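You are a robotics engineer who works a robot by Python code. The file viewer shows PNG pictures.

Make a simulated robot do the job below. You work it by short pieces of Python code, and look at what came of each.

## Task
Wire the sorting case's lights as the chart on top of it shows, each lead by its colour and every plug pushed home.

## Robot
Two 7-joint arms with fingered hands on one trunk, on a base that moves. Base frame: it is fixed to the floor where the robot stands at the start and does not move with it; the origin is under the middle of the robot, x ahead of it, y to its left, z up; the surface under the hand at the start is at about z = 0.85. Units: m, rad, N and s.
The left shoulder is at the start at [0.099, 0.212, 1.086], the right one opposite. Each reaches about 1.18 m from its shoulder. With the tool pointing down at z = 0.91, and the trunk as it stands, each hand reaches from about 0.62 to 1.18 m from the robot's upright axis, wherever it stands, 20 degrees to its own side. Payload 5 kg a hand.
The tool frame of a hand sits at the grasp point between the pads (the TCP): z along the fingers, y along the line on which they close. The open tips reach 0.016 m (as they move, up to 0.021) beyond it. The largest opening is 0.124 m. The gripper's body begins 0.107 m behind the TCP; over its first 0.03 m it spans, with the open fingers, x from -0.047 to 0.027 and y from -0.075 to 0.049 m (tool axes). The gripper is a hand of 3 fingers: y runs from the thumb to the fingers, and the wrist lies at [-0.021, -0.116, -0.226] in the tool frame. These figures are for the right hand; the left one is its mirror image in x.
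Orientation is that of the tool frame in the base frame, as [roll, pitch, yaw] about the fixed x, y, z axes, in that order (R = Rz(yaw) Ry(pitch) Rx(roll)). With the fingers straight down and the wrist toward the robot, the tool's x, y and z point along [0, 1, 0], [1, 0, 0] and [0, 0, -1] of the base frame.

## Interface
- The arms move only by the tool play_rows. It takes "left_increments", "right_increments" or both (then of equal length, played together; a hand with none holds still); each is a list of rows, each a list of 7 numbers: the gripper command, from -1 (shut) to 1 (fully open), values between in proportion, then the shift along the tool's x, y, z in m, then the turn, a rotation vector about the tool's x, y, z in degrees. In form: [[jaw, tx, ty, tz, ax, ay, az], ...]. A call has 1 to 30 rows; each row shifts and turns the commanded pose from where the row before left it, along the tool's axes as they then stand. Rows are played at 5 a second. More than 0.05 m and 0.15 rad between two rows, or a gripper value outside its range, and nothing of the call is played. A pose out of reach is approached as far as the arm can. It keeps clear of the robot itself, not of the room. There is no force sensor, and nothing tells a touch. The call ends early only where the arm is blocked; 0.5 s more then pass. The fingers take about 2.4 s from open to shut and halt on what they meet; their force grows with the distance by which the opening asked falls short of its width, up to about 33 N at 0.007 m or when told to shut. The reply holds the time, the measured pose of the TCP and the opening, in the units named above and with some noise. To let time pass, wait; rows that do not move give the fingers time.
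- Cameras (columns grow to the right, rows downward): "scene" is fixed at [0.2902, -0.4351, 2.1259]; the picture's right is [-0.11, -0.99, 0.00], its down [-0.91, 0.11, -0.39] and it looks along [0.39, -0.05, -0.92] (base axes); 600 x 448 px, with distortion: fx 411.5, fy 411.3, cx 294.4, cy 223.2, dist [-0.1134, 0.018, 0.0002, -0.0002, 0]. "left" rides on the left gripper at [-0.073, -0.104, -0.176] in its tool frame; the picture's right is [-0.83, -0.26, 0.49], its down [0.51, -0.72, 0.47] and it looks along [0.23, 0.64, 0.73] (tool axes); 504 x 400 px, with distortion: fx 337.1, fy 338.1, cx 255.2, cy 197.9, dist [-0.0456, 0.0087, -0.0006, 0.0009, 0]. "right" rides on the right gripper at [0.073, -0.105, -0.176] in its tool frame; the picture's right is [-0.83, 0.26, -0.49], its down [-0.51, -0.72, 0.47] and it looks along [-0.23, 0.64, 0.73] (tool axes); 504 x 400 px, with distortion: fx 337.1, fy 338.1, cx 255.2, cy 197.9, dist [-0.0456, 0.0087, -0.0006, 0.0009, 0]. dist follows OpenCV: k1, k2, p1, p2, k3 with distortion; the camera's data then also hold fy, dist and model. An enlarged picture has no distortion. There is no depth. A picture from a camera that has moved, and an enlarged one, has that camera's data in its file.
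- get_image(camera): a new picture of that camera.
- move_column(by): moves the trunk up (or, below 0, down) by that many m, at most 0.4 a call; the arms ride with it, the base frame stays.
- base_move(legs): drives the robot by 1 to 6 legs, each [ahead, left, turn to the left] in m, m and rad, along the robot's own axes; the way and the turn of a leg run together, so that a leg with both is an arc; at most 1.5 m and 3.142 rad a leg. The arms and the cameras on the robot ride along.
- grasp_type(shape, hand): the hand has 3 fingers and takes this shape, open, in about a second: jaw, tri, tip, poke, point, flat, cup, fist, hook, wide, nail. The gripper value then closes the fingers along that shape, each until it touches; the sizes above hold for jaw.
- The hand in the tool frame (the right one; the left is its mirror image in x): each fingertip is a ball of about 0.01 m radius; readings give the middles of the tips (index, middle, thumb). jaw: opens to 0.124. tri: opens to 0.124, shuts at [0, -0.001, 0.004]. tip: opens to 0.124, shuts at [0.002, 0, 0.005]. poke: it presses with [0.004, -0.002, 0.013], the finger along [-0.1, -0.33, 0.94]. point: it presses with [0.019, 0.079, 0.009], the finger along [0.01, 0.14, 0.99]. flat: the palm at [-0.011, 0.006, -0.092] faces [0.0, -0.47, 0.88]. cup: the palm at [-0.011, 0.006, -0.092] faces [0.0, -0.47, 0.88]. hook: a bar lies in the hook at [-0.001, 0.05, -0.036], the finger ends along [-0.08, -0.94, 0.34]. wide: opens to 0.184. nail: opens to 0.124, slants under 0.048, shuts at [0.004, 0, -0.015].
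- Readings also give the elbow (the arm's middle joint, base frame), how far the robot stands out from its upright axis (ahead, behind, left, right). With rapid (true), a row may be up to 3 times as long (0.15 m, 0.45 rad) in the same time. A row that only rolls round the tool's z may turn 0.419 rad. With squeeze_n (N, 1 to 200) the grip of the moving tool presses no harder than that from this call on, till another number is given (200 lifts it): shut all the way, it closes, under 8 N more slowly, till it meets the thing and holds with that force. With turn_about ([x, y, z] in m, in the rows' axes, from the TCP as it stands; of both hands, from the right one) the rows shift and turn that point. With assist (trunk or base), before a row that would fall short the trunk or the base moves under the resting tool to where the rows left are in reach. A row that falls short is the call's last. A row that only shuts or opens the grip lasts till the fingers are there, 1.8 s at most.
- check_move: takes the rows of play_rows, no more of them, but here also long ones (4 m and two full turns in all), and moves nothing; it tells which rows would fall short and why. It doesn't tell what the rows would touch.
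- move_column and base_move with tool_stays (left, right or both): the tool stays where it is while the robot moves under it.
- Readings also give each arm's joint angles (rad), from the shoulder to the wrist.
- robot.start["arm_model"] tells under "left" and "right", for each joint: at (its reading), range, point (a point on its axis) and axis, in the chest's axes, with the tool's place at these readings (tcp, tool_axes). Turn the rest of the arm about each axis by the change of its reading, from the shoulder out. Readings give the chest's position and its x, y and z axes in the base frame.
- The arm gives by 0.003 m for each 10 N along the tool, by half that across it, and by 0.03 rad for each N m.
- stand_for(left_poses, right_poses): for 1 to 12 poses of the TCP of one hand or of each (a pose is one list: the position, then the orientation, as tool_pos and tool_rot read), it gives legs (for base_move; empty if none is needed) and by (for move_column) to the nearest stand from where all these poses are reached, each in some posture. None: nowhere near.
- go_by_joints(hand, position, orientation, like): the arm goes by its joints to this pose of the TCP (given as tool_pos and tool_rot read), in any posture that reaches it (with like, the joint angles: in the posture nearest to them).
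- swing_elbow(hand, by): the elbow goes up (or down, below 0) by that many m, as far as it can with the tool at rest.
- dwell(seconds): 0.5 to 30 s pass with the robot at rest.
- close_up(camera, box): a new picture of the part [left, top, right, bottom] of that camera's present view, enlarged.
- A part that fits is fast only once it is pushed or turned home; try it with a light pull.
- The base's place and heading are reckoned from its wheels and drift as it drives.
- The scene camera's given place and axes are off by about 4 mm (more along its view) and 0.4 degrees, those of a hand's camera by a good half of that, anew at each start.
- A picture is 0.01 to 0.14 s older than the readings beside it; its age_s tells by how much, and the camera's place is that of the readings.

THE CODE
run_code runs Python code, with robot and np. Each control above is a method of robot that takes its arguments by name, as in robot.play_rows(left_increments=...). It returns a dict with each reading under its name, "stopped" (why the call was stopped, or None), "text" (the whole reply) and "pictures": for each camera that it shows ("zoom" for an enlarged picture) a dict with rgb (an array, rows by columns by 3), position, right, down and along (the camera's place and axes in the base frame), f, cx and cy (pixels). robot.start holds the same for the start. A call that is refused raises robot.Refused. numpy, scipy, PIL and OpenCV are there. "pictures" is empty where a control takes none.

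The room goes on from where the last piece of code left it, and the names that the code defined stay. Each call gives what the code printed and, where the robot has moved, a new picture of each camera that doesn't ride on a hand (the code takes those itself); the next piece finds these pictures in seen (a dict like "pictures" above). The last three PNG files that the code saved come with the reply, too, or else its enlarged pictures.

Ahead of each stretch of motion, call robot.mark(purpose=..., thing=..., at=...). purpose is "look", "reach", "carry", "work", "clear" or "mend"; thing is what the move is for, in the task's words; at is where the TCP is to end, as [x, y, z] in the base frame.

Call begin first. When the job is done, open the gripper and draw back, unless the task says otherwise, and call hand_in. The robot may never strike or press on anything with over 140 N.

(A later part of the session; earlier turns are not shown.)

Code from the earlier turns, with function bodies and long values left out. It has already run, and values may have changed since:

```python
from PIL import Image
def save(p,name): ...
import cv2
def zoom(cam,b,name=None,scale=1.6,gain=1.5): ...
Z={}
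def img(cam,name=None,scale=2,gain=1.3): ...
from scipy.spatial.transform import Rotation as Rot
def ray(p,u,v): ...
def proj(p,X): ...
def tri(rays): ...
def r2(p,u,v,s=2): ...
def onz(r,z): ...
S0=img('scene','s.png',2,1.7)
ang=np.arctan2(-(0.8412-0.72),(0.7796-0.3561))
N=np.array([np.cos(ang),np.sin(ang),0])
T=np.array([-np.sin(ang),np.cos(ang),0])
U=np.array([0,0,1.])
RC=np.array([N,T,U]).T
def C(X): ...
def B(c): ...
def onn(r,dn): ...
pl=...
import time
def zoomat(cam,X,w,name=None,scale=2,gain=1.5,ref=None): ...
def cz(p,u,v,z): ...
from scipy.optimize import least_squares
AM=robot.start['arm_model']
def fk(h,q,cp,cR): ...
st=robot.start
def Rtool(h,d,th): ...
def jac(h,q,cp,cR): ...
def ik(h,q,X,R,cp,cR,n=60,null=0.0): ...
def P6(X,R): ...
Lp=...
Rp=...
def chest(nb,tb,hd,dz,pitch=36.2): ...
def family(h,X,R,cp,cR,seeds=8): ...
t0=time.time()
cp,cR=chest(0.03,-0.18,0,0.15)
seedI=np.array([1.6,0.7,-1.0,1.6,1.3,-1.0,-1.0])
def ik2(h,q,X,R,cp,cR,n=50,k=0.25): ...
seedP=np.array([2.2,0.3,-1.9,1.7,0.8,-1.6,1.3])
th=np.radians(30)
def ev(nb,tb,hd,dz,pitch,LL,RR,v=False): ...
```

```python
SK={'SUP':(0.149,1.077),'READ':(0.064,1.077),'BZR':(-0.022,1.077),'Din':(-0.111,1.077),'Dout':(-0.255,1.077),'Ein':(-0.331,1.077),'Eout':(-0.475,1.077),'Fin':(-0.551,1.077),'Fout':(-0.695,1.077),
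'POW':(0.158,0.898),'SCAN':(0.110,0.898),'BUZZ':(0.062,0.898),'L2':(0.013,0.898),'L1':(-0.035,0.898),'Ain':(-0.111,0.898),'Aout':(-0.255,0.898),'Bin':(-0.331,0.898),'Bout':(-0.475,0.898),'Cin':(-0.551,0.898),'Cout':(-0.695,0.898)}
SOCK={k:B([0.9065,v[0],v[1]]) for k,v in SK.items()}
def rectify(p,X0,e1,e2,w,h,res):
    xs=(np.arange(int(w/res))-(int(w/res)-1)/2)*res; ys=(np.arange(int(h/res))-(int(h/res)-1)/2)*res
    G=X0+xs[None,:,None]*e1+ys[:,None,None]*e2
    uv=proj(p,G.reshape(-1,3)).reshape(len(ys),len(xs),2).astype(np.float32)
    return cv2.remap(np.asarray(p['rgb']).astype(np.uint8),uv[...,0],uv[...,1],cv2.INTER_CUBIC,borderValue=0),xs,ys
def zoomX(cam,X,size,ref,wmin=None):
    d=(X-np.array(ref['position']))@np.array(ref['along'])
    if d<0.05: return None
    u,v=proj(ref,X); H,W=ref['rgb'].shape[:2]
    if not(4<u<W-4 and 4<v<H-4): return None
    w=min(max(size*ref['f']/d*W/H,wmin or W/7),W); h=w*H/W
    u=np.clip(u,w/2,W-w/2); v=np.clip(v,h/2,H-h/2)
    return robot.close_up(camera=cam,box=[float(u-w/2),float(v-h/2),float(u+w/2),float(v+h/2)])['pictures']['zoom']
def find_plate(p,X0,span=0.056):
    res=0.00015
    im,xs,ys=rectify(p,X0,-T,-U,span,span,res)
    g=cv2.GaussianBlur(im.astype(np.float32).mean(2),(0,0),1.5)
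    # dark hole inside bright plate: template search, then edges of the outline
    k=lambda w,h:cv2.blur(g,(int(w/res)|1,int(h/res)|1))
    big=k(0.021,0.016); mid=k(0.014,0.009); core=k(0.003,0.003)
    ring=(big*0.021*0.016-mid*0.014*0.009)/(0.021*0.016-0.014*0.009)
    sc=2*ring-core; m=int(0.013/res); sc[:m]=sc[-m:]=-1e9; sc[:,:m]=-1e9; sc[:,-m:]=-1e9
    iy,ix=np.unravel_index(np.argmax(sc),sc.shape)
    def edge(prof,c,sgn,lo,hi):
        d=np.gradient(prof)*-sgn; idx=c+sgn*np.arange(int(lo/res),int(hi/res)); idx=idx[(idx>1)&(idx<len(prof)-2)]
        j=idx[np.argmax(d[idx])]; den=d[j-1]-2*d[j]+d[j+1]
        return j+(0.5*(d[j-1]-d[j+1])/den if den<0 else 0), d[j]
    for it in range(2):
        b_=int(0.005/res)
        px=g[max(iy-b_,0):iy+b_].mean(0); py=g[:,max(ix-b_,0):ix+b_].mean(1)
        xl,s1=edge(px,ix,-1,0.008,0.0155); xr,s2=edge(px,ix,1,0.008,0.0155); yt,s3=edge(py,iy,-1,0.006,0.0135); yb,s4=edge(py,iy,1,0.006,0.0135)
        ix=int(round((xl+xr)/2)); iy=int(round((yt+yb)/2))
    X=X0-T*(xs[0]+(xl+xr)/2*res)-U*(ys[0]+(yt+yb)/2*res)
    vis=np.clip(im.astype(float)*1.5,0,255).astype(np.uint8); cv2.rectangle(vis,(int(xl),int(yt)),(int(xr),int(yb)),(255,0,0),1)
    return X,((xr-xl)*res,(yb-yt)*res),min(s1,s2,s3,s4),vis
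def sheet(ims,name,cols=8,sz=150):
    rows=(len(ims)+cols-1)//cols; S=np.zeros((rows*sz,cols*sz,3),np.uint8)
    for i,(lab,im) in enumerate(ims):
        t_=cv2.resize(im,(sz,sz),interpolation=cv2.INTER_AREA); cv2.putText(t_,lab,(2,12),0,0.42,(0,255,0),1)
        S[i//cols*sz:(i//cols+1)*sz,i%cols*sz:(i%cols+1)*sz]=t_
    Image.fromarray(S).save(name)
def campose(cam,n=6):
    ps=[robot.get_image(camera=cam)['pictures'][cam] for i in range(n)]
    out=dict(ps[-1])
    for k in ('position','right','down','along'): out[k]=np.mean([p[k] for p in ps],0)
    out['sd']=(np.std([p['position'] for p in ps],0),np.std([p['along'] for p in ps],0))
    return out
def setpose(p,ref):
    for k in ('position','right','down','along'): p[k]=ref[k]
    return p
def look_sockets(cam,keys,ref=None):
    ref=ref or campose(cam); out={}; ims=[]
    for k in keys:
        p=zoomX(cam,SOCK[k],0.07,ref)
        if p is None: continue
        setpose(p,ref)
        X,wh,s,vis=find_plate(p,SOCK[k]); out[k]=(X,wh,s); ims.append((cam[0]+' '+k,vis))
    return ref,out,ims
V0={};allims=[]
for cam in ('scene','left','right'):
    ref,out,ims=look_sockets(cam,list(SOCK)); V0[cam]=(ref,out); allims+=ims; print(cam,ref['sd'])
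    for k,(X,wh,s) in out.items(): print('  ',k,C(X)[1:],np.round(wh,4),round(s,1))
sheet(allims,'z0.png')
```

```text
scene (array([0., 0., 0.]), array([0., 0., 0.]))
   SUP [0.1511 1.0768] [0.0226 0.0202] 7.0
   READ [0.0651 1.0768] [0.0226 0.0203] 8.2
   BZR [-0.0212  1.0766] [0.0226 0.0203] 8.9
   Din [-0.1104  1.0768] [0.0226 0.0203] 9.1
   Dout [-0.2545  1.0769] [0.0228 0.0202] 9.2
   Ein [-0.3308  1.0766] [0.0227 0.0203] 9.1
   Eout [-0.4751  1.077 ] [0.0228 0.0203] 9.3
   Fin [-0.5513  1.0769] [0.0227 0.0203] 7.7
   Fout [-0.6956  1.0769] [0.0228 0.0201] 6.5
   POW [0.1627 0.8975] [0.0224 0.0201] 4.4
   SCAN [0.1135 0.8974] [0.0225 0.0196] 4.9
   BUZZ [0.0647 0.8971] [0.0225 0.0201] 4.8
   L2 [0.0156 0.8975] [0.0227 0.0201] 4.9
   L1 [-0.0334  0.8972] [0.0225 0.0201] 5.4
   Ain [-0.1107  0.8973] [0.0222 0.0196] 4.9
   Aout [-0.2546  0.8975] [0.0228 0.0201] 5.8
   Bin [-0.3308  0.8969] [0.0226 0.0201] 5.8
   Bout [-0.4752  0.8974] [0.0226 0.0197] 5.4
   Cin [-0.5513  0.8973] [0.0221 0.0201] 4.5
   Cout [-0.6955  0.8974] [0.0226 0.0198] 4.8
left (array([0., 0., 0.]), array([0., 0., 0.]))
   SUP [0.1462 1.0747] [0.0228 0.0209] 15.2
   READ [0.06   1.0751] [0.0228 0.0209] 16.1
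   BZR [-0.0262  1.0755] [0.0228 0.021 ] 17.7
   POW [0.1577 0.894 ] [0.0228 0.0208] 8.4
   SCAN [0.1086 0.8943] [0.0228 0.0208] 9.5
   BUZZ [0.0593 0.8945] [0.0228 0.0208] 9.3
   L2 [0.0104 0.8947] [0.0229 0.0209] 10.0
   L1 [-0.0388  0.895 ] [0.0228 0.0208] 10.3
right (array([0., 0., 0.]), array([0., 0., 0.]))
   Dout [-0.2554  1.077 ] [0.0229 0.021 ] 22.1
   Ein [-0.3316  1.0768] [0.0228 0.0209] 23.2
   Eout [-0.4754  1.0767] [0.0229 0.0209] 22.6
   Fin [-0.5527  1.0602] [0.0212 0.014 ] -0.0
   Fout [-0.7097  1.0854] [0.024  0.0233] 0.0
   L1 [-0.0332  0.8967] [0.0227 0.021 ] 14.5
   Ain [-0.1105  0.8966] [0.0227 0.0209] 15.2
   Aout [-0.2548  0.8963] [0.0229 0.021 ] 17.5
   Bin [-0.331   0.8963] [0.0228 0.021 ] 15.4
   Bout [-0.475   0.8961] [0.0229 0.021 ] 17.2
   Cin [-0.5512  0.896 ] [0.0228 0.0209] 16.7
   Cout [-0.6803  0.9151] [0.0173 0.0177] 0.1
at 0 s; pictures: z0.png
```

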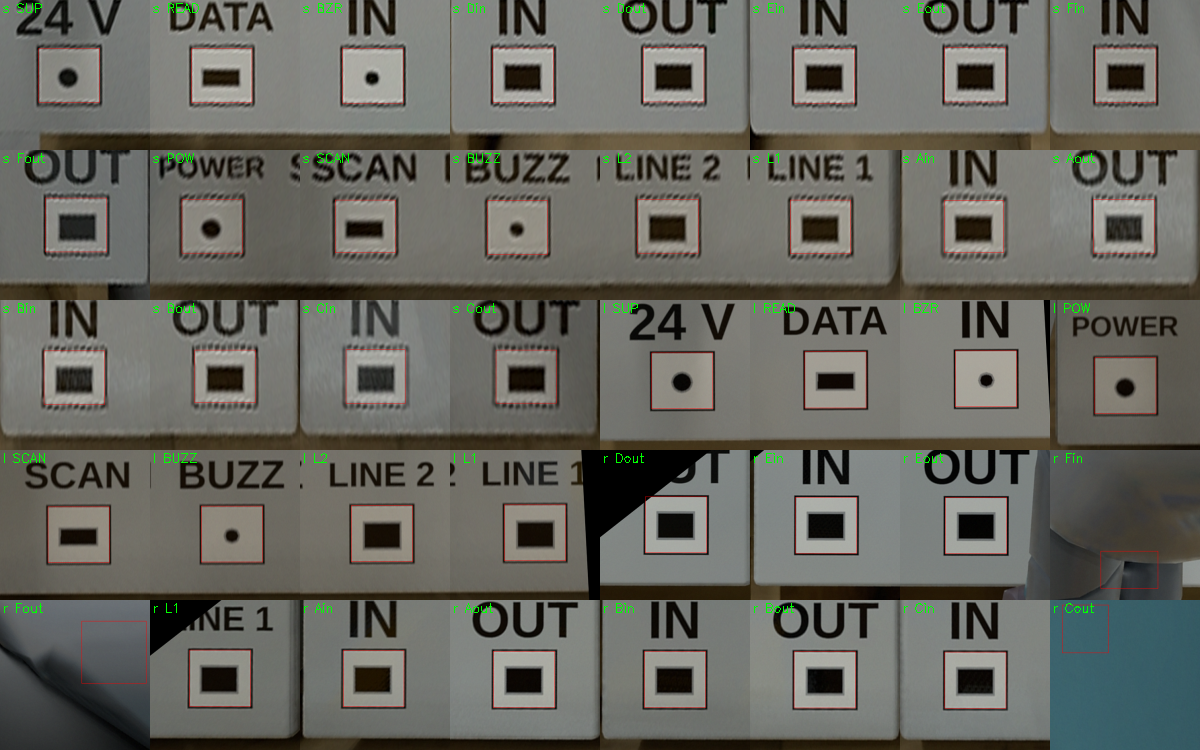

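```python
OBS=[]
def addobs(cam,ref,out,stand,bad=()):
    for k,(X,wh,s) in out.items():
        if k in bad or s<3 or abs(wh[0]-0.0228)>0.0012 or abs(wh[1]-0.0208)>0.0014: continue
        M=np.array([ref['right'],ref['down'],ref['along']]); c_=np.linalg.solve(M.T,X-ref['position'])
        OBS.append(dict(cam=cam,pos=np.array(ref['position']),M=M,k=k,xy=c_[:2]/c_[2],d=c_[2],stand=stand))
for cam in V0: addobs(cam,*V0[cam],0)
print(len(OBS))
# plug model: x toward the nose, origin in the middle of the body
DIM={'line':dict(L=0.025,W=0.015,H=0.012,nl=0.012,nw=0.0117,nh=0.0075),'white':dict(L=0.027,W=0.0155,H=0.009,nl=0.008,nw=0.012,nh=0.0045),
     'black':dict(L=0.027,W=0.011,H=0.011,nl=0.0095,nw=0.0055,nh=0.0055),'red':dict(L=0.025,W=0.011,H=0.011,nl=0.014,nw=0.0035,nh=0.0035)}
KIND={'b':'line','y':'line','g':'line','w':'white','k':'black','r':'red'}
_sp=np.array([[np.cos(a_)*np.cos(b_),np.sin(a_)*np.cos(b_),np.sin(b_)] for a_ in np.linspace(0,np.pi/2,4) for b_ in np.linspace(0,np.pi/2,4)])
_sg=np.array([[i,j,k] for i in(-1,1) for j in (-1,1) for k in (-1,1)])
def rbox(L,W,H,r=0.0015): return (((np.array([L,W,H])/2-r)+_sp*r)[None]*_sg[:,None]).reshape(-1,3)
def colmask(rgb,col):
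    f=cv2.GaussianBlur(np.asarray(rgb).astype(np.float32),(0,0),0.8); R_,G_,B_=f[...,0],f[...,1],f[...,2]; s=R_+G_+B_+12
    if col=='b': m=((B_-R_)/s-0.10)/0.12
    elif col=='g': m=((G_-R_)/s-0.08)/0.1
    elif col=='r': m=((R_-G_)/s-0.25)/0.12
    elif col=='y': m=(((R_+G_)/2-B_)/s-0.27)/0.08
    elif col=='k': m=(75-s)/35
    elif col=='w': m=(0.07-(R_-B_)/s)/0.04
    return np.clip(m,-1,1)
def samp(m,uv):
    uv=np.asarray(uv,np.float32); sh=uv.shape[:-1]; uv=uv.reshape(1,-1,2)
    return cv2.remap(m,uv[...,0],uv[...,1],cv2.INTER_LINEAR,borderMode=cv2.BORDER_REPLICATE).reshape(sh)
def hullsamples(p,pts3,X,R,n=70):
    uv=proj(p,X+pts3@R.T); idx=cv2.convexHull(uv.astype(np.float32),returnPoints=False)[:,0]
    P=uv[idx]; Q=np.roll(P,-1,0); l=np.linalg.norm(Q-P,axis=1); cs=np.r_[0,np.cumsum(l)]
    s=np.linspace(0,cs[-1],n,endpoint=False); j=np.searchsorted(cs,s,side='right')-1; f=((s-cs[j])/l[j])[:,None]
    m3=pts3[idx][j]*(1-f)+np.roll(pts3[idx],-1,0)[j]*f; u=P[j]*(1-f)+Q[j]*f
    d=(Q-P)[j]/l[j][:,None]; nr=np.stack([d[:,1],-d[:,0]],1); nr*=np.sign(((u-P.mean(0))*nr).sum(1))[:,None]
    return m3,u,nr
def edgematch(m,u,nr,rng):
    s=np.arange(-rng,rng+.1,0.5); pr=samp(m,u[:,None]+nr[:,None]*s[None,:,None])
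    tgt=np.full(len(u),np.nan)
    for i in range(len(u)):
        c=np.where((pr[i,:-1]>0)&(pr[i,1:]<=0))[0]
        if len(c):
            j=c[np.argmin(np.abs(s[c]))]; tgt[i]=s[j]+0.5*pr[i,j]/(pr[i,j]-pr[i,j+1])
    return tgt
def Ryaw(psi): return RC@Rot.from_euler('z',psi).as_matrix()
def drawplug(p,X,R,dm,im=None,s=2,gain=1.5):
    if im is None: im=cv2.resize(np.clip(np.asarray(p['rgb'])*float(gain),0,255).astype(np.uint8),None,fx=s,fy=s,interpolation=cv2.INTER_CUBIC)
    for pts,colr in ((rbox(dm['L'],dm['W'],dm['H']),(255,0,255)),(nosepts(dm),(0,255,255))):
        uv=(proj(p,X+pts@R.T)+.5)*s-.5; hh=cv2.convexHull(uv.astype(np.float32))
        cv2.polylines(im,[np.round(hh*8).astype(np.int32)],True,colr,1,cv2.LINE_AA,3)
    return im
def nosepts(dm,ch=0.001):
    x0=dm['L']/2; x1=x0+dm['nl']
    if dm['nw']==dm['nh']:
        a_=np.linspace(0,2*np.pi,16,endpoint=False); cs=np.c_[np.cos(a_),np.sin(a_)]; r=dm['nw']/2; ch=min(ch,r*0.4)
        return np.vstack([np.c_[np.full(16,x),cs*rr] for x,rr in ((x0,r),(x1-ch,r),(x1,r-ch))])
    sg=np.array([[1,1],[1,-1],[-1,-1],[-1,1]]); hw=np.array([dm['nw'],dm['nh']])/2
    return np.vstack([np.c_[np.full(4,x),sg*hh] for x,hh in ((x0,hw),(x1-ch,hw),(x1,hw-ch))])
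ZT=0.8515
def fit_table(ps,col,c0,psi0,free=(),dm=None,zt=None):
    dm=dict(dm or DIM[KIND[col]]); zt=ZT if zt is None else zt
    ms=[colmask(p['rgb'],col) for p in ps]
    x=np.array([c0[0],c0[1],psi0]+[dm[k] if k!='z' else zt for k in free],float)
    def unpack(x):
        d=dict(dm); z=zt
        for k,v in zip(free,x[3:]):
            if k=='z': z=v
            else: d[k]=v
        return B([x[0],x[1],z+d['H']/2]),Ryaw(x[2]),d
    # coarse search
    X,R,d=unpack(x); best=None; p=ps[0]; m=ms[0]; mm=p['f']/((X-p['position'])@p['along'])/1000
    m3,u,nr=hullsamples(p,rbox(d['L'],d['W'],d['H']),X,R); u0=proj(p,X)
    ins=np.vstack([u-nr*1.2*mm,(u+u0)/2]); ou=u+nr*1.5*mm
    g=np.array([[i,j] for i in np.arange(-.016,.0161,.001) for j in np.arange(-.016,.0161,.001)])
    du=proj(p,X+g[:,:1]*N+g[:,1:]*T)-u0
    sc=np.array([samp(m,ins+w).mean()-samp(m,ou+w).mean() for w in du]); x[:2]+=g[np.argmax(sc)]
    for it,rg in enumerate((3,2,1.5,1,0.8,0.8)):
        X,R,d=unpack(x); data=[]; d0=d
        for p,m in zip(ps,ms):
            mm=p['f']/((X-p['position'])@p['along'])/1000
            m3,u,nr=hullsamples(p,rbox(d['L'],d['W'],d['H']),X,R); tg=edgematch(m,u,nr,rg*mm+1); ok=~np.isnan(tg)
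            data.append((p,m3[ok],u[ok]+nr[ok]*tg[ok,None],nr[ok],mm))
        def res(x):
            X,R,d=unpack(x); sc_=np.array([d[k]/d0[k] for k in 'LWH'])
            return np.concatenate([((proj(p,X+(m3*sc_)@R.T)-tu)*nr).sum(1)/mm for p,m3,tu,nr,mm in data])
        so=least_squares(res,x,loss='soft_l1',f_scale=0.15,x_scale=np.r_[.001,.001,.05,[.001]*len(free)]); x=so.x
    X,R,d=unpack(x)
    return X,R,d,x,(len(so.fun),np.median(np.abs(so.fun)))
PL={k:C(onz(r2(Z[i],u,v),0.863)) for k,(i,u,v) in pl.items()}
ims=[];PS={}
for k,c0 in PL.items():
    if k=='rR': continue
    p=zoomX('scene',B(c0),0.07,V0['scene'][0])
    X,R,d,x,qual=fit_table([p],k[0],c0,np.pi/2 if k[-1]=='L' else -np.pi/2); PS[k]=x
    print(k,x[:2],np.degrees(x[2]).round(1),qual)
    im=drawplug(p,X,R,d); u,v=(proj(p,X)*2).astype(int); ims.append((k,im[max(v-160,0):v+160,max(u-160,0):u+160]))
sheet(ims,'z0.png',7,170)
for k in ('b3R','y3R','b2L','gR','b1R','y2R','kR','wR','rL'):
    p=zoomX('right',B(PL[k]),0.06,V0['right'][0])
    X,R,d,x,qual=fit_table([p],k[0],PS[k][:2],PS[k][2],free='LWH'); print(k,x,qual)
```

```text
37
y1L [ 0.8589 -0.0713] 90.2 (37, np.float64(0.047384229625251226))
wL [ 0.8834 -0.1906] 84.5 (34, np.float64(0.24970856240753708))
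gL [0.8104 0.0266] 87.0 (44, np.float64(0.1409563852743029))
b1L [ 0.8245 -0.1554] 91.6 (44, np.float64(0.11974448092898662))
kL [ 0.753  -0.0546] 100.6 (34, np.float64(0.2530699711567759))
y2L [0.7147 0.1526] 89.5 (36, np.float64(0.04873346141805292))
y2R [ 0.7132 -0.2198] -90.1 (61, np.float64(0.7053048985076451))
y3L [ 0.6742 -0.1614] 89.7 (59, np.float64(0.5049810006051033))
b3L [ 0.6324 -0.0347] 88.5 (60, np.float64(0.4705001215026765))
rL [ 0.6417 -0.2703] 89.3 (61, np.float64(0.4795370113387016))
y1R [ 0.8586 -0.4448] -90.0 (38, np.float64(0.0805505375229959))
wR [ 0.8833 -0.5642] -89.5 (52, np.float64(0.7711804596284937))
b1R [ 0.8244 -0.5298] -90.1 (61, np.float64(0.3887206434170037))
gR [ 0.7777 -0.3462] -96.2 (60, np.float64(0.7430565985932926))
kR [ 0.7497 -0.4166] -90.0 (60, np.float64(0.3937193121732673))
b2L [ 0.7106 -0.2944] 91.3 (58, np.float64(0.5681919070963211))
y3R [ 0.6689 -0.5345] -91.0 (41, np.float64(0.08063064930321132))
b3R [ 0.6123 -0.4083] -92.9 (61, np.float64(0.4440490738711347))
b3R [ 0.612  -0.4073 -1.6212  0.0247  0.0158  0.0135] (63, np.float64(0.045870981470087745))
y3R [ 0.6695 -0.5342 -1.5816  0.0257  0.0161  0.0134] (63, np.float64(0.047439143900679596))
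b2L [ 0.7098 -0.2955  1.5801  0.0257  0.0154  0.0145] (63, np.float64(0.023572922903644346))
gR [ 0.7771 -0.3447 -1.6528  0.0231  0.0158  0.0137] (56, np.float64(0.022599809444896132))
b1R [ 0.8225 -0.5288 -1.567   0.0258  0.0148  0.015 ] (64, np.float64(0.0319012329463873))
y2R [ 0.7125 -0.221  -1.5727  0.0254  0.0156  0.0144] (51, np.float64(0.054484809559906915))
kR [ 0.7492 -0.4163 -1.5734  0.0271  0.0117  0.0115] (59, np.float64(0.01502685370978044))
wR [ 0.8823 -0.5641 -1.5713  0.0278  0.0171  0.0093] (57, np.float64(0.02435030998120536))
rL [ 0.6414 -0.2717  1.5665  0.0256  0.0114  0.013 ] (58, np.float64(0.03379310646755071))
at 0 s; pictures: z0.png
```

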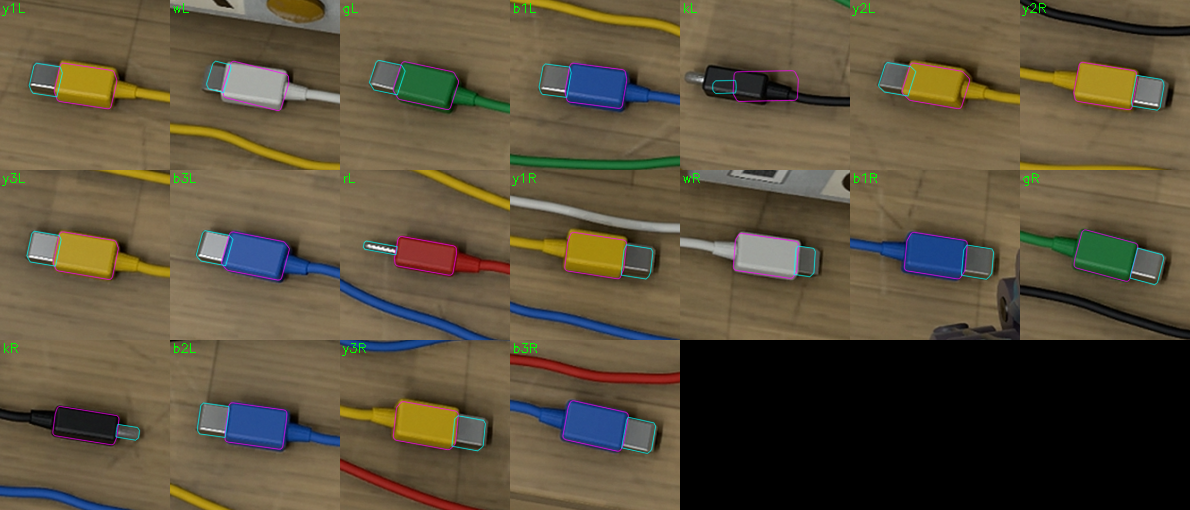

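```python
DIM['line'].update(L=0.0255,W=0.0158,H=0.0137); DIM['white'].update(L=0.0277,W=0.017,H=0.0093); DIM['black'].update(L=0.027,W=0.0116,H=0.0116); DIM['red'].update(L=0.0256,W=0.0116,H=0.012)
ST={}
def upd(r):
    for k,v in r.items():
        if k not in('pictures','text'): ST[k]=v
    return r
def show():
    for h in('left','right'):
        print(h[0],'tcp',C(ST[h+'_tool_pos']),'open',ST[h+'_opening'],'q',np.round(ST[h+'_joint angles'],2),'elb',C(ST[h+'_elbow']).round(3))
    print('t',ST['t'],'stopped',ST['stopped'],'base',ST['robot x, y, heading'],'chest',ST['chest position'])
upd(robot.start)
robot.mark(purpose='reach',thing='blue lead',at=B([0.82,-0.16,1.0]).tolist())
r=upd(robot.move_column(by=0.25,tool_stays='both')); print(r['text']); show()
```

```text
t: 4.5
left_tool_pos: [0.7357, -0.0358, 1.2032]
left_tool_rot: [-3.138, 0.0, 1.572]
left_opening: 0.1235
left_shape: jaw
left_fingertips: [[-0.0086, 0.0707, 0.0042], [0.0155, 0.0724, 0.0055], [-0.0001, -0.0722, 0.0015]]
left_joint angles: [1.728, 0.442, -1.234, 1.787, 0.902, -1.669, 1.194]
left_elbow: [0.4777, 0.3842, 1.2992]
right_tool_pos: [0.4576, -0.6754, 1.1625]
right_tool_rot: [-3.141, 0.0, 1.571]
right_opening: 0.1235
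right_shape: jaw
right_fingertips: [[0.0094, 0.0713, 0.0042], [-0.0158, 0.0717, 0.0048], [0.0007, -0.0722, 0.0018]]
right_joint angles: [0.188, 0.934, 0.859, 1.957, 1.147, -1.758, -0.117]
right_elbow: [0.0358, -0.6135, 1.0774]
trunk travel left (down, up): [-0.525, 0.038]
robot x, y, heading: [0.0024, 0.0028, 0.004]
stands out: [0.831, 0.26, 0.468, 0.761]
chest position: [0.0167, 0.0003, 1.3447]
chest axes: [[0.9632, 0.0001, -0.2689], [0.0, 1.0, 0.0001], [0.2689, -0.0001, 0.9632]]
l tcp [0.7172 0.168  1.2032] open 0.1235 q [ 1.73  0.44 -1.23  1.79  0.9  -1.67  1.19] elb [0.354 0.501 1.299]
r tcp [ 0.6258 -0.5234  1.1625] open 0.1235 q [ 0.19  0.93  0.86  1.96  1.15 -1.76 -0.12] elb [ 0.203 -0.58   1.077]
t 4.5 stopped None base [0.0024, 0.0028, 0.004] chest [0.0167, 0.0003, 1.3447]
at 4 s; pictures: scene
```

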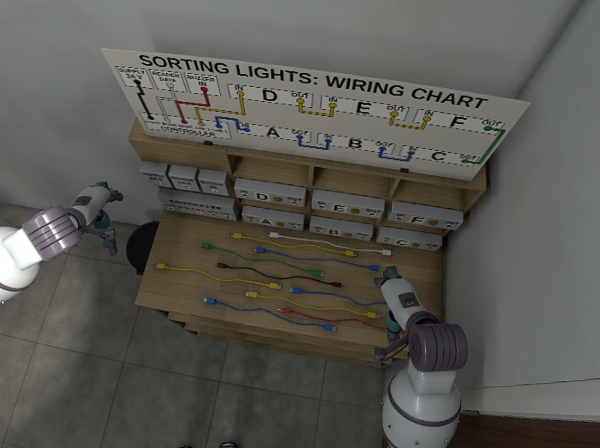

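```python
def chest(nb,tb,hd,dz=0,pitch=0):
    Rz=Rot.from_euler('z',ang+np.radians(hd)).as_matrix()
    return B([nb,tb,0])+Rz@np.array([0.0167,0,1.3447]), Rz@Rot.from_euler('y',np.radians(15.6)).as_matrix()
for args in [(0.06,0,-14),(0.1,0,-14),(0.1,-0.03,-14),(0.1,-0.03,-20),(0.15,-0.05,-25),(0.18,-0.05,-28)]:
    ev(*args,0,0,Lp,Rp)
p=zoom('scene',[110,380,300,448],'z0.png',2,2.2)
for z in (0.1,0.2,0.3): print(z,onz(r2(S0,445,875),z),onz(r2(S0,300,880),z))
```

```text
n0.06 t0 h-14 dz0 p0 rsh_t -0.21
   l: 0.44 0.37 0.30 0.30 0.32 0.92 0.94 0.30 0.37  --   --  
   r: 0.97(-0.58) 0.50(-0.50) 0.45(-0.64) 0.75(-0.67) 0.97(-0.65) 0.43(-0.31) 0.77(-0.45) 0.82(-0.48) 0.47(-0.51) 0.68(-0.56) 
n0.1 t0 h-14 dz0 p0 rsh_t -0.21
   l: 0.41 0.32 0.28 0.29 0.30 0.80 0.82 0.36 0.42  --   --  
   r: 0.94(-0.60) 0.46(-0.51) 0.36(-0.65) 0.67(-0.68) 0.87(-0.66) 0.48(-0.33) 0.84(-0.48) 0.89(-0.50) 0.76(-0.55) 0.72(-0.60) 
n0.1 t-0.03 h-14 dz0 p0 rsh_t -0.24
   l: 0.41 0.34 0.26 0.30 0.32 0.81 0.81 0.44 0.49  --   --  
   r: 0.90(-0.63) 0.44(-0.52) 0.35(-0.67) 0.62(-0.71) 0.82(-0.69) 0.43(-0.34) 0.80(-0.49) 0.85(-0.52) 0.83(-0.59) 0.76(-0.63) 
n0.1 t-0.03 h-20 dz0 p0 rsh_t -0.24
   l: 0.40 0.33 0.24 0.31 0.33 0.76 0.74 0.58 0.63  --   --  
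   r: 0.91(-0.61) 0.46(-0.51) 0.40(-0.66) 0.67(-0.70) 0.88(-0.68) 0.30(-0.32) 0.67(-0.48) 0.72(-0.50) 0.73(-0.56) 0.74(-0.61) 
n0.15 t-0.05 h-25 dz0 p0 rsh_t -0.26
   l: 0.35 0.18 0.18 0.30 0.32 0.61 0.56 0.76 0.81 0.16 0.27 
   r: 0.85(-0.64) 0.41(-0.52) 0.33(-0.68) 0.58(-0.72) 0.78(-0.70) 0.23(-0.34) 0.63(-0.50) 0.66(-0.53) 0.86(-0.61) 0.78(-0.65) 
n0.18 t-0.05 h-28 dz0 p0 rsh_t -0.25
   l: 0.32 0.11 0.16 0.29 0.31 0.52 0.46 0.83 0.88 0.30 0.37 
   r: 0.84(-0.64) 0.38(-0.53) 0.29(-0.68) 0.55(-0.71) 0.74(-0.70) 0.20(-0.35) 0.61(-0.51) 0.64(-0.54) 0.87(-0.62) 0.79(-0.66) 
0.1 [ 0.1489 -0.0916  0.1   ] [0.1668 0.2402 0.1   ]
0.2 [ 0.1559 -0.1085  0.2   ] [0.1729 0.2069 0.2   ]
0.3 [ 0.1629 -0.1255  0.3   ] [0.179  0.1735 0.3   ]
at 4 s; pictures: z0.png
```

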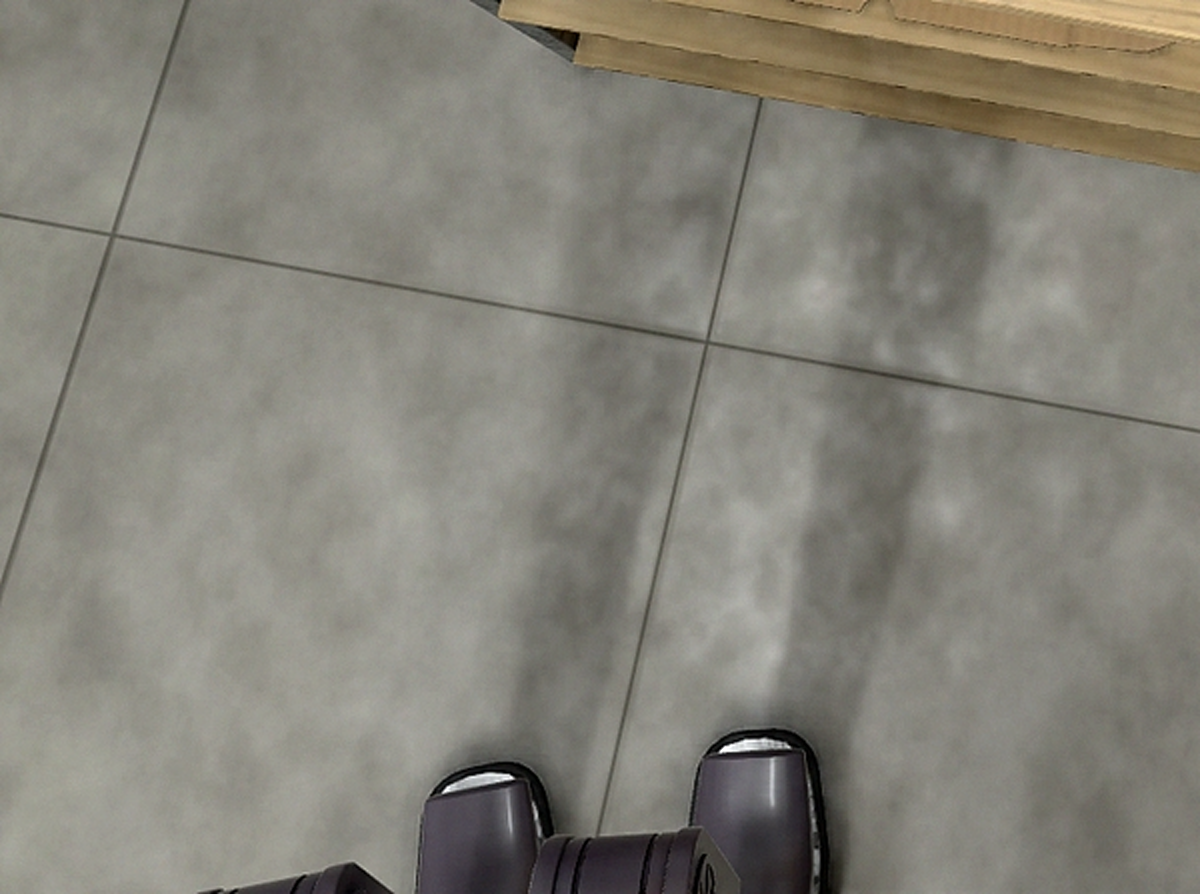

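```python
robot.mark(purpose='reach',thing='blue lead',at=B([0.777,-0.247,1.2]).tolist())
r=upd(robot.base_move(legs=[[0.081,-0.01,-0.56]],tool_stays='right')); show()
print(ST['left_tool_rot'],ST['right_tool_rot'],ST['stands out'])
V1={};allims=[]
for cam in ('left','right'):
    ref,out,ims=look_sockets(cam,list(SOCK),campose(cam,1)); V1[cam]=(ref,out); allims+=ims
    for k,(X,wh,s) in out.items(): print('  ',cam,k,C(X)[1:],np.round(wh,4),round(s,1))
sheet(allims,'z0.png')
```

```text
l tcp [ 0.7789 -0.241   1.2055] open 0.1235 q [ 1.72  0.44 -1.24  1.78  0.9  -1.66  1.19] elb [0.644 0.231 1.303]
r tcp [ 0.6291 -0.5173  1.1614] open 0.1235 q [ 0.95  0.86 -0.21  1.93  1.18 -1.62 -0.02] elb [ 0.182 -0.634  1.117]
t 9.5 stopped None base [0.0723, -0.0335, -0.551] chest [0.0871, -0.0405, 1.3471]
[-3.14, -0.002, 1.024] [-3.14, 0.0, 1.58] [0.831, 0.26, 0.467, 0.666]
   left READ [0.0739 1.0705] [0.0203 0.0212] 12.4
   left BZR [-0.0128  1.0719] [0.0232 0.0211] 12.4
   left Din [-0.1197  1.0607] [0.0273 0.0223] 0.0
   left Dout [-0.248   1.0755] [0.0229 0.0209] 13.9
   left Ein [-0.3237  1.0767] [0.0225 0.0208] 11.6
   left Eout [-0.4652  1.0789] [0.0224 0.0207] 14.8
   left Fin [-0.5394  1.0801] [0.022  0.0206] 13.4
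   left L2 [0.0256 0.8886] [0.0234 0.0211] 7.8
   left L1 [-0.0197  0.8898] [0.0167 0.021 ] 0.1
   left Ain [-0.1264  0.8797] [0.024  0.0187] -0.0
   left Aout [-0.2481  0.8955] [0.0229 0.0208] 7.9
   left Bin [-0.3239  0.8974] [0.0226 0.0207] 7.9
   left Bout [-0.4656  0.9007] [0.0224 0.0206] 9.1
   left Cin [-0.5399  0.9027] [0.022  0.0205] 8.7
   right Dout [-0.247   1.0779] [0.023  0.0209] 22.1
   right Ein [-0.3232  1.0785] [0.0227 0.0208] 16.0
   right Eout [-0.4664  1.0796] [0.0227 0.0207] 22.3
   right Fin [-0.5686  1.069 ] [0.0214 0.022 ] -0.1
   right Fout [-0.6955  1.089 ] [0.0267 0.023 ] 0.0
   right L1 [-0.0222  0.8945] [0.0232 0.0211] 14.7
   right Ain [-0.1008  0.8956] [0.023 0.021] 12.4
   right Aout [-0.2464  0.8977] [0.0231 0.0209] 15.0
   right Bin [-0.3227  0.8987] [0.0228 0.0209] 14.7
   right Bout [-0.4661  0.9008] [0.0227 0.0208] 15.7
   right Cin [-0.5415  0.9018] [0.0225 0.0207] 15.0
   right Cout [-0.6794  0.889 ] [0.0203 0.0203] 0.1
at 10 s; pictures: scene, z0.png
```

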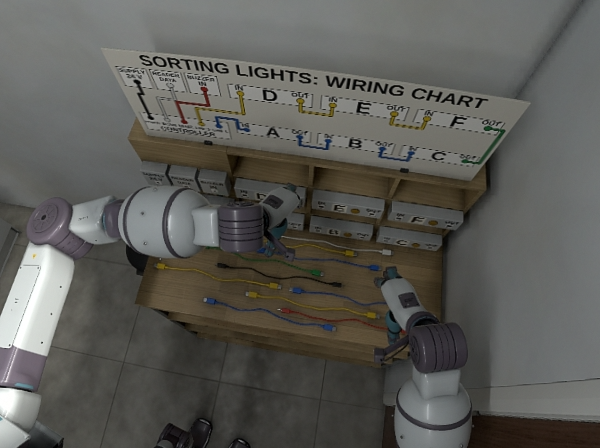

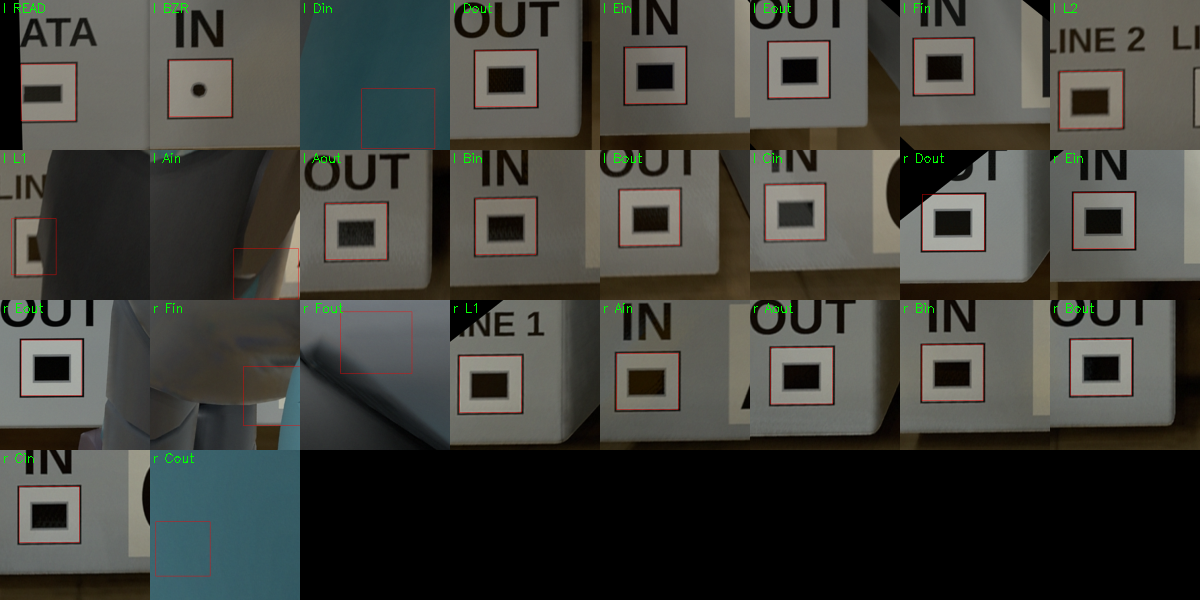

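```python
for o in OBS: o['view']={'scene':0,'left':1,'right':2}[o['cam']]
NV=[3]
def addobs(cam,ref,out,stand,bad=(),raw=None):
    raw=ref.get('raw',ref); n=0
    for k,(X,wh,s) in out.items():
        if k in bad or s<3 or abs(wh[0]-0.0228)>0.0010 or abs(wh[1]-0.0208)>0.0008: continue
        M=np.array([ref['right'],ref['down'],ref['along']]); c_=np.linalg.solve(M.T,X-ref['position'])
        OBS.append(dict(cam=cam,pos=np.array(raw['position']),M=np.array([raw['right'],raw['down'],raw['along']]),k=k,xy=c_[:2]/c_[2],d=c_[2],stand=stand,view=NV[0])); n+=1
    NV[0]+=1
    return n
for cam in V1: addobs(cam,*V1[cam],1)
KEYS=list(SK); CAL={}
def orth(M):
    u,s,vt=np.linalg.svd(M); return u@vt
def bundle(sv=(0.0003,0.001),verbose=True):
    ns=max(o['stand'] for o in OBS)+1; views=sorted({o['view'] for o in OBS if o['cam']!='scene'}); vi={v:i for i,v in enumerate(views)}
    ci={'scene':0,'left':1,'right':2}
    Ms=np.array([orth(o['M']) for o in OBS]); ps=np.array([o['pos'] for o in OBS]); xy=np.array([o['xy'] for o in OBS]); dd=np.array([o['d'] for o in OBS])
    ki=np.array([KEYS.index(o['k']) for o in OBS]); si=np.array([o['stand'] for o in OBS]); cj=np.array([ci[o['cam']] for o in OBS]); vj=np.array([vi.get(o['view'],-1) for o in OBS])
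    t00=np.array([SK[k][0] for k in KEYS]); up=np.array([SK[k][1]>1 for k in KEYS])
    def un(x):
        i=0; ts=t00+x[:20]*1e-3; zz=np.array([0.897,1.077])+x[20:22]*1e-3; i=22
        S=x[i:i+3*ns].reshape(ns,3)*1e-3; i+=3*ns; Cc=x[i:i+18].reshape(3,6)*1e-3; i+=18
        V=np.vstack([x[i:].reshape(-1,6)*1e-3,np.zeros(6)]); return ts,zz,S,Cc,V
    a0=np.radians(-15.97)
    def res(x):
        ts,zz,S,Cc,V=un(x)
        P=np.c_[np.full(len(ki),0.9065),ts[ki],zz[up[ki].astype(int)]]
        a_=a0+S[si,2]; X=np.c_[np.cos(a_)*P[:,0]-np.sin(a_)*P[:,1]+S[si,0],np.sin(a_)*P[:,0]+np.cos(a_)*P[:,1]+S[si,1],P[:,2]]
        c_=np.einsum('nij,nj->ni',Ms,X-ps); D=Cc[cj]+V[vj]
        c_=Rot.from_rotvec(-D[:,3:]).apply(c_-D[:,:3])
        e=(c_[:,:2]/c_[:,2:]-xy)*dd[:,None]/np.where(cj==0,0.00015,0.00008)[:,None]
        pr=np.r_[(Cc/np.array([[.004,.004,.007,.007,.007,.007],[.0023]*3+[.004]*3,[.0023]*3+[.004]*3])).ravel(),(V[:-1]/np.array([sv[0]]*3+[sv[1]]*3)).ravel(),(ts[KEYS.index('Bin')]+0.331)/1e-5]
        return np.r_[e.ravel(),pr]
    so=least_squares(res,np.zeros(22+3*ns+18+6*len(views)),loss='soft_l1',f_scale=2.0)
    ts,zz,S,Cc,V=un(so.x); cov=np.linalg.inv(so.jac.T@so.jac); sd=np.sqrt(np.diag(cov))
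    CAL.update(ts=ts,zz=zz,S=S,Cc=Cc,V=V,a0=a0,vi=vi)
    if verbose:
        print('rms',np.sqrt(np.mean(so.fun[:2*len(OBS)]**2)).round(2),'n',len(OBS),'zz',zz,'+-',sd[20].round(2)); print('S',S[-1]*1e3,'+-',sd[22+3*ns-3:22+3*ns].round(2))
        print('cams',(Cc*1e3).round(2)); print('sd',sd[22+3*ns+6:22+3*ns+18].round(2)); print('views rms',(np.sqrt((V[:-1]**2).mean(0))*1e3).round(2))
    setframe()
O=np.zeros(3); STAND=[1]
def C(X): return (np.asarray(X)-O)@RC
def B(c): return RC@np.asarray(c,float)+O
def setframe():
    global N,T,RC,O,ang
    s=CAL['S'][min(STAND[0],len(CAL['S'])-1)]; ang=CAL['a0']+s[2]
    N=np.array([np.cos(ang),np.sin(ang),0]); T=np.array([-np.sin(ang),np.cos(ang),0]); RC=np.array([N,T,U]).T; O=np.array([s[0],s[1],0])
    for i,k in enumerate(KEYS): SOCK[k]=B([0.9065,CAL['ts'][i],CAL['zz'][int(SK[k][1]>1)]])
def correct(cam,p):
    raw={k:np.array(p[k]) for k in('position','right','down','along')}
    M=orth(np.array([raw['right'],raw['down'],raw['along']])); D=CAL['Cc'][{'scene':0,'left':1,'right':2}[cam]]
    pos=raw['position']+M.T@D[:3]; M2=Rot.from_rotvec(-D[3:]).as_matrix()@M
    if cam=='scene':
        s0=CAL['S'][0]; R0_=Rot.from_euler('z',CAL['a0']+s0[2]).as_matrix()
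        pos=B(R0_.T@(pos-np.array([s0[0],s0[1],0]))); M2=M2@R0_@RC.T
    q=dict(p); q.update(position=pos,right=M2[0],down=M2[1],along=M2[2],raw=raw); return q
def view(cam): return correct(cam,robot.get_image(camera=cam)['pictures'][cam])
def zx(cam,X,size,ref,wmin=None):
    p=zoomX(cam,X,size,ref,wmin)
    return None if p is None else setpose(p,ref)
bundle(); print(dict(zip(KEYS,CAL['ts'].round(4))))
```

```text
rms 0.36 n 56 zz [0.8985 1.0779] +- 2.36
S [-3.7716 -2.9661 12.8154] +- [2.35 1.66 2.4 ]
cams [[ 3.16 -1.88  5.24 -2.08 -1.17 -0.42]
 [-0.81 -0.49 -0.94  0.65 -2.33  0.77]
 [-1.09  0.37  0.47  1.    3.48 -0.57]]
sd [1.5  1.5  1.68 1.42 1.32 1.76 1.5  1.43 1.61 1.6  1.41 1.74]
views rms [0.13 0.13 0.23 0.14 0.34 0.76]
{'SUP': np.float64(0.1483), 'READ': np.float64(0.0626), 'BZR': np.float64(-0.0232), 'Din': np.float64(-0.1118), 'Dout': np.float64(-0.2552), 'Ein': np.float64(-0.331), 'Eout': np.float64(-0.4743), 'Fin': np.float64(-0.5501), 'Fout': np.float64(-0.6935), 'POW': np.float64(0.1603), 'SCAN': np.float64(0.1115), 'BUZZ': np.float64(0.0625), 'L2': np.float64(0.0138), 'L1': np.float64(-0.035), 'Ain': np.float64(-0.1118), 'Aout': np.float64(-0.2552), 'Bin': np.float64(-0.331), 'Bout': np.float64(-0.4744), 'Cin': np.float64(-0.5502), 'Cout': np.float64(-0.6937)}
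at 10 s; pictures: none, as the robot has not moved
```

```python
from scipy.spatial.transform import Slerp
from scipy.interpolate import PchipInterpolator, CubicSpline
JAW={'left':1.0,'right':1.0}
def pose(h): return np.array(ST[h+'_tool_pos'],float),Rot.from_euler('xyz',ST[h+'_tool_rot']).as_matrix()
def path(h,wps,v=0.03,w=0.11,n=None,start=None,ease=True):
    """wps: list of (X,R,jaw or None). Smooth path through them; returns poses per row."""
    X0,R0=start or pose(h); Xs=[X0]+[np.array(p[0],float) for p in wps]; Rs=[R0]+[p[1] for p in wps]; Js=[JAW[h]]
    for p in wps: Js.append(Js[-1] if len(p)<3 or p[2] is None else p[2])
    seg=[max(np.linalg.norm(Xs[i+1]-Xs[i])/v,Rot.from_matrix(Rs[i].T@Rs[i+1]).magnitude()/w,abs(Js[i+1]-Js[i])/0.17,0.3) for i in range(len(wps))]
    s=np.r_[0,np.cumsum(seg)]; need=max(1,int(np.ceil(s[-1]*(1.25 if ease and s[-1]>2 else 1)))); n=max(n or 0,need)
    u=np.arange(1,n+1)/n
    if ease and n>2:
        a_=0.2; vm=1/(1-a_); u=np.where(u<a_,vm*u*u/(2*a_),np.where(u>1-a_,1-vm*(1-u)**2/(2*a_),vm*(u-a_/2)))
    u=np.clip(u*s[-1],0,s[-1])
    P=PchipInterpolator(s,np.array([C(x) for x in Xs]))(u); P=np.array([B(c) for c in P]); RR=Slerp(s,Rot.from_matrix(Rs))(u).as_matrix()
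    return [(X0,R0,JAW[h])]+list(zip(P,RR,np.interp(u,s,Js)))
def rows_of(ps):
    out=[]
    for (Xa,Ra,_),(Xb,Rb,j) in zip(ps[:-1],ps[1:]):
        out.append([float(np.clip(j,-1,1))]+list(map(float,Ra.T@(Xb-Xa)))+list(map(float,np.degrees(Rot.from_matrix(Ra.T@Rb).as_rotvec()))))
    return out
CMD={}
def plan(left=None,right=None,**kw):
    W={h:w_ for h,w_ in(('left',left),('right',right)) if w_}
    st_=kw.pop('start',{})
    n=max(len(path(h,w_,start=st_.get(h),**kw))-1 for h,w_ in W.items()); kw.pop('n',None)
    while True:
        P={h:path(h,w_,n=n,start=st_.get(h),**kw) for h,w_ in W.items()}; R_={h:rows_of(P[h]) for h in P}
        if all(np.linalg.norm(r[1:4])<0.0495 and np.linalg.norm(r[4:])<8.5 for h in R_ for r in R_[h]): return P,R_
        n+=1
def go(left=None,right=None,sq=None,check=False,quiet=False,**kw):
    P,R_=plan(left,right,**kw); n=len(next(iter(R_.values())))
    if check:
        k=int(np.ceil(n/30)); r=robot.check_move(**{h+'_increments':rows_of([P[h][0]]+P[h][1:][::-1][::k][::-1]) for h in P}); print(n,'rows:',r['text']); return r
    for i in range(0,n,30):
        a_={h+'_increments':R_[h][i:i+30] for h in R_}
        if sq: a_['squeeze_n']=sq
        r=upd(robot.play_rows(**a_))
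        if r['stopped']: print('STOPPED',r['stopped']); break
    for h in P:
        JAW[h]=float(P[h][-1][2]); CMD[h]=P[h][-1][:2]; X,R=pose(h)
        if not quiet: print(h[0],n,'rows; err mm',((X-P[h][-1][0])@RC*1e3).round(1),'deg',np.degrees(Rot.from_matrix(R@P[h][-1][1].T).as_rotvec()@RC).round(2),'open',ST[h+'_opening'],'q',np.round(ST[h+'_joint angles'],2),'elb',C(ST[h+'_elbow']).round(2))
    return r
def jw(o): return 2*o/0.124-1
robot.mark(purpose='reach',thing='blue lead, left plug',at=B([0.8245,-0.155,0.862]).tolist())
r=upd(robot.grasp_type(shape='tip',hand='left')); print(ST['left_fingertips'],ST['left_opening'])
Xl=B([0.80,-0.185,0.93]); 
go(left=[(B([0.76,-0.2,1.05]),Rtool('left',T,np.radians(22)),jw(0.05)),(Xl,Rtool('left',T,th),jw(0.034))],check=True)
p=img('left','l.png')
```

```text
[[-0.0016, 0.0671, 0.0036], [0.0131, -0.0032, -0.0508], [-0.0001, -0.0722, 0.0015]] 0.119
15 rows: every row is in reach
left fingertips at the last pose, as now bent (base frame): [[0.785, -0.409, 0.926], [0.712, -0.405, 0.981], [0.651, -0.373, 0.928]]
at 10 s; pictures: scene, l.png
```

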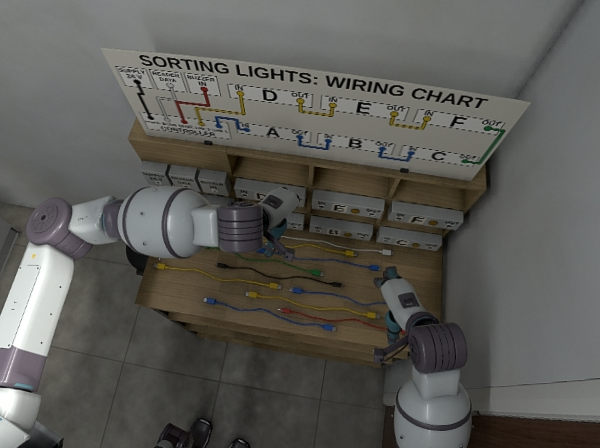

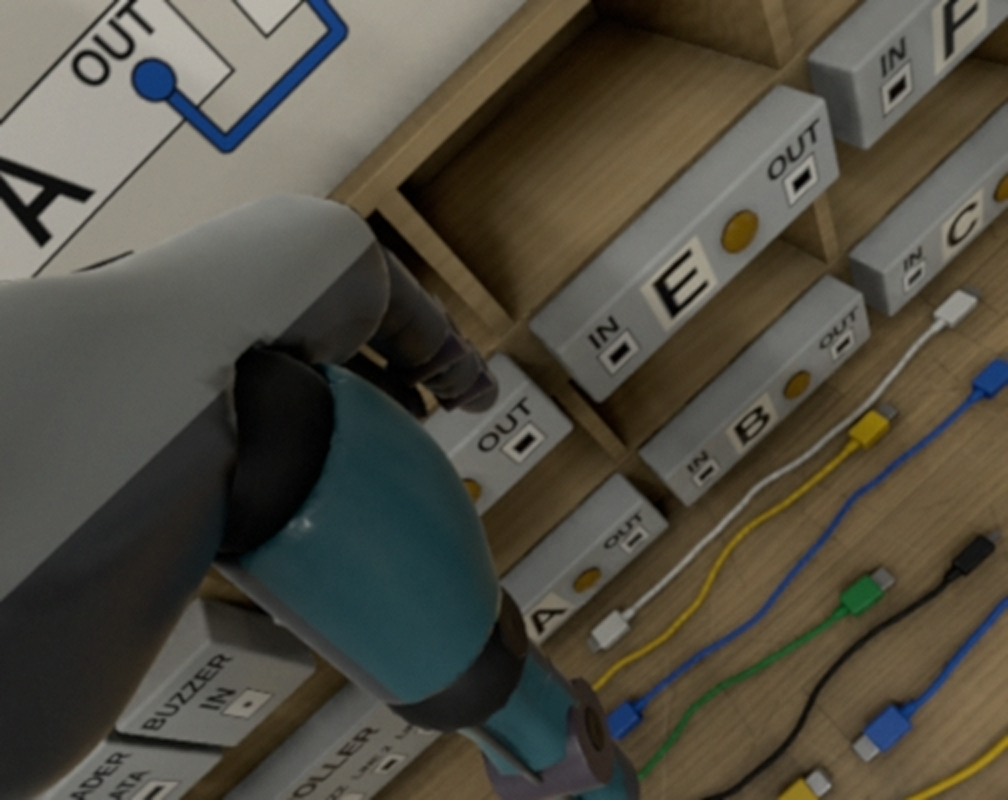

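```python
Rl=Rtool('left',T,th); Xp=B([0.8235,-0.156,0.862])
go(left=[(B([0.77,-0.2,1.05]),Rtool('left',T,np.radians(22)),jw(0.05)),(Xp-0.045*Rl[:,2]-0.005*N,Rl,jw(0.034))])
print(ST['left_fingertips'])
p=img('left','l.png'); p=img('right','r.png')
pz=zoom('scene',[180,150,340,290],'z0.png',2,1.7)
```

```text
l 16 rows; err mm [-0.  -0.9 -0.7] deg [-0.26  0.13  0.25] open 0.0334 q [ 1.63  0.26 -1.78  1.44  0.72 -1.72  1.38] elb [0.64 0.15 1.24]
[[-0.0012, 0.0268, 0.0053], [0.0127, -0.004, -0.0574], [0.0009, -0.0283, 0.0048]]
at 14 s; pictures: scene, l.png, r.png, z0.png
```

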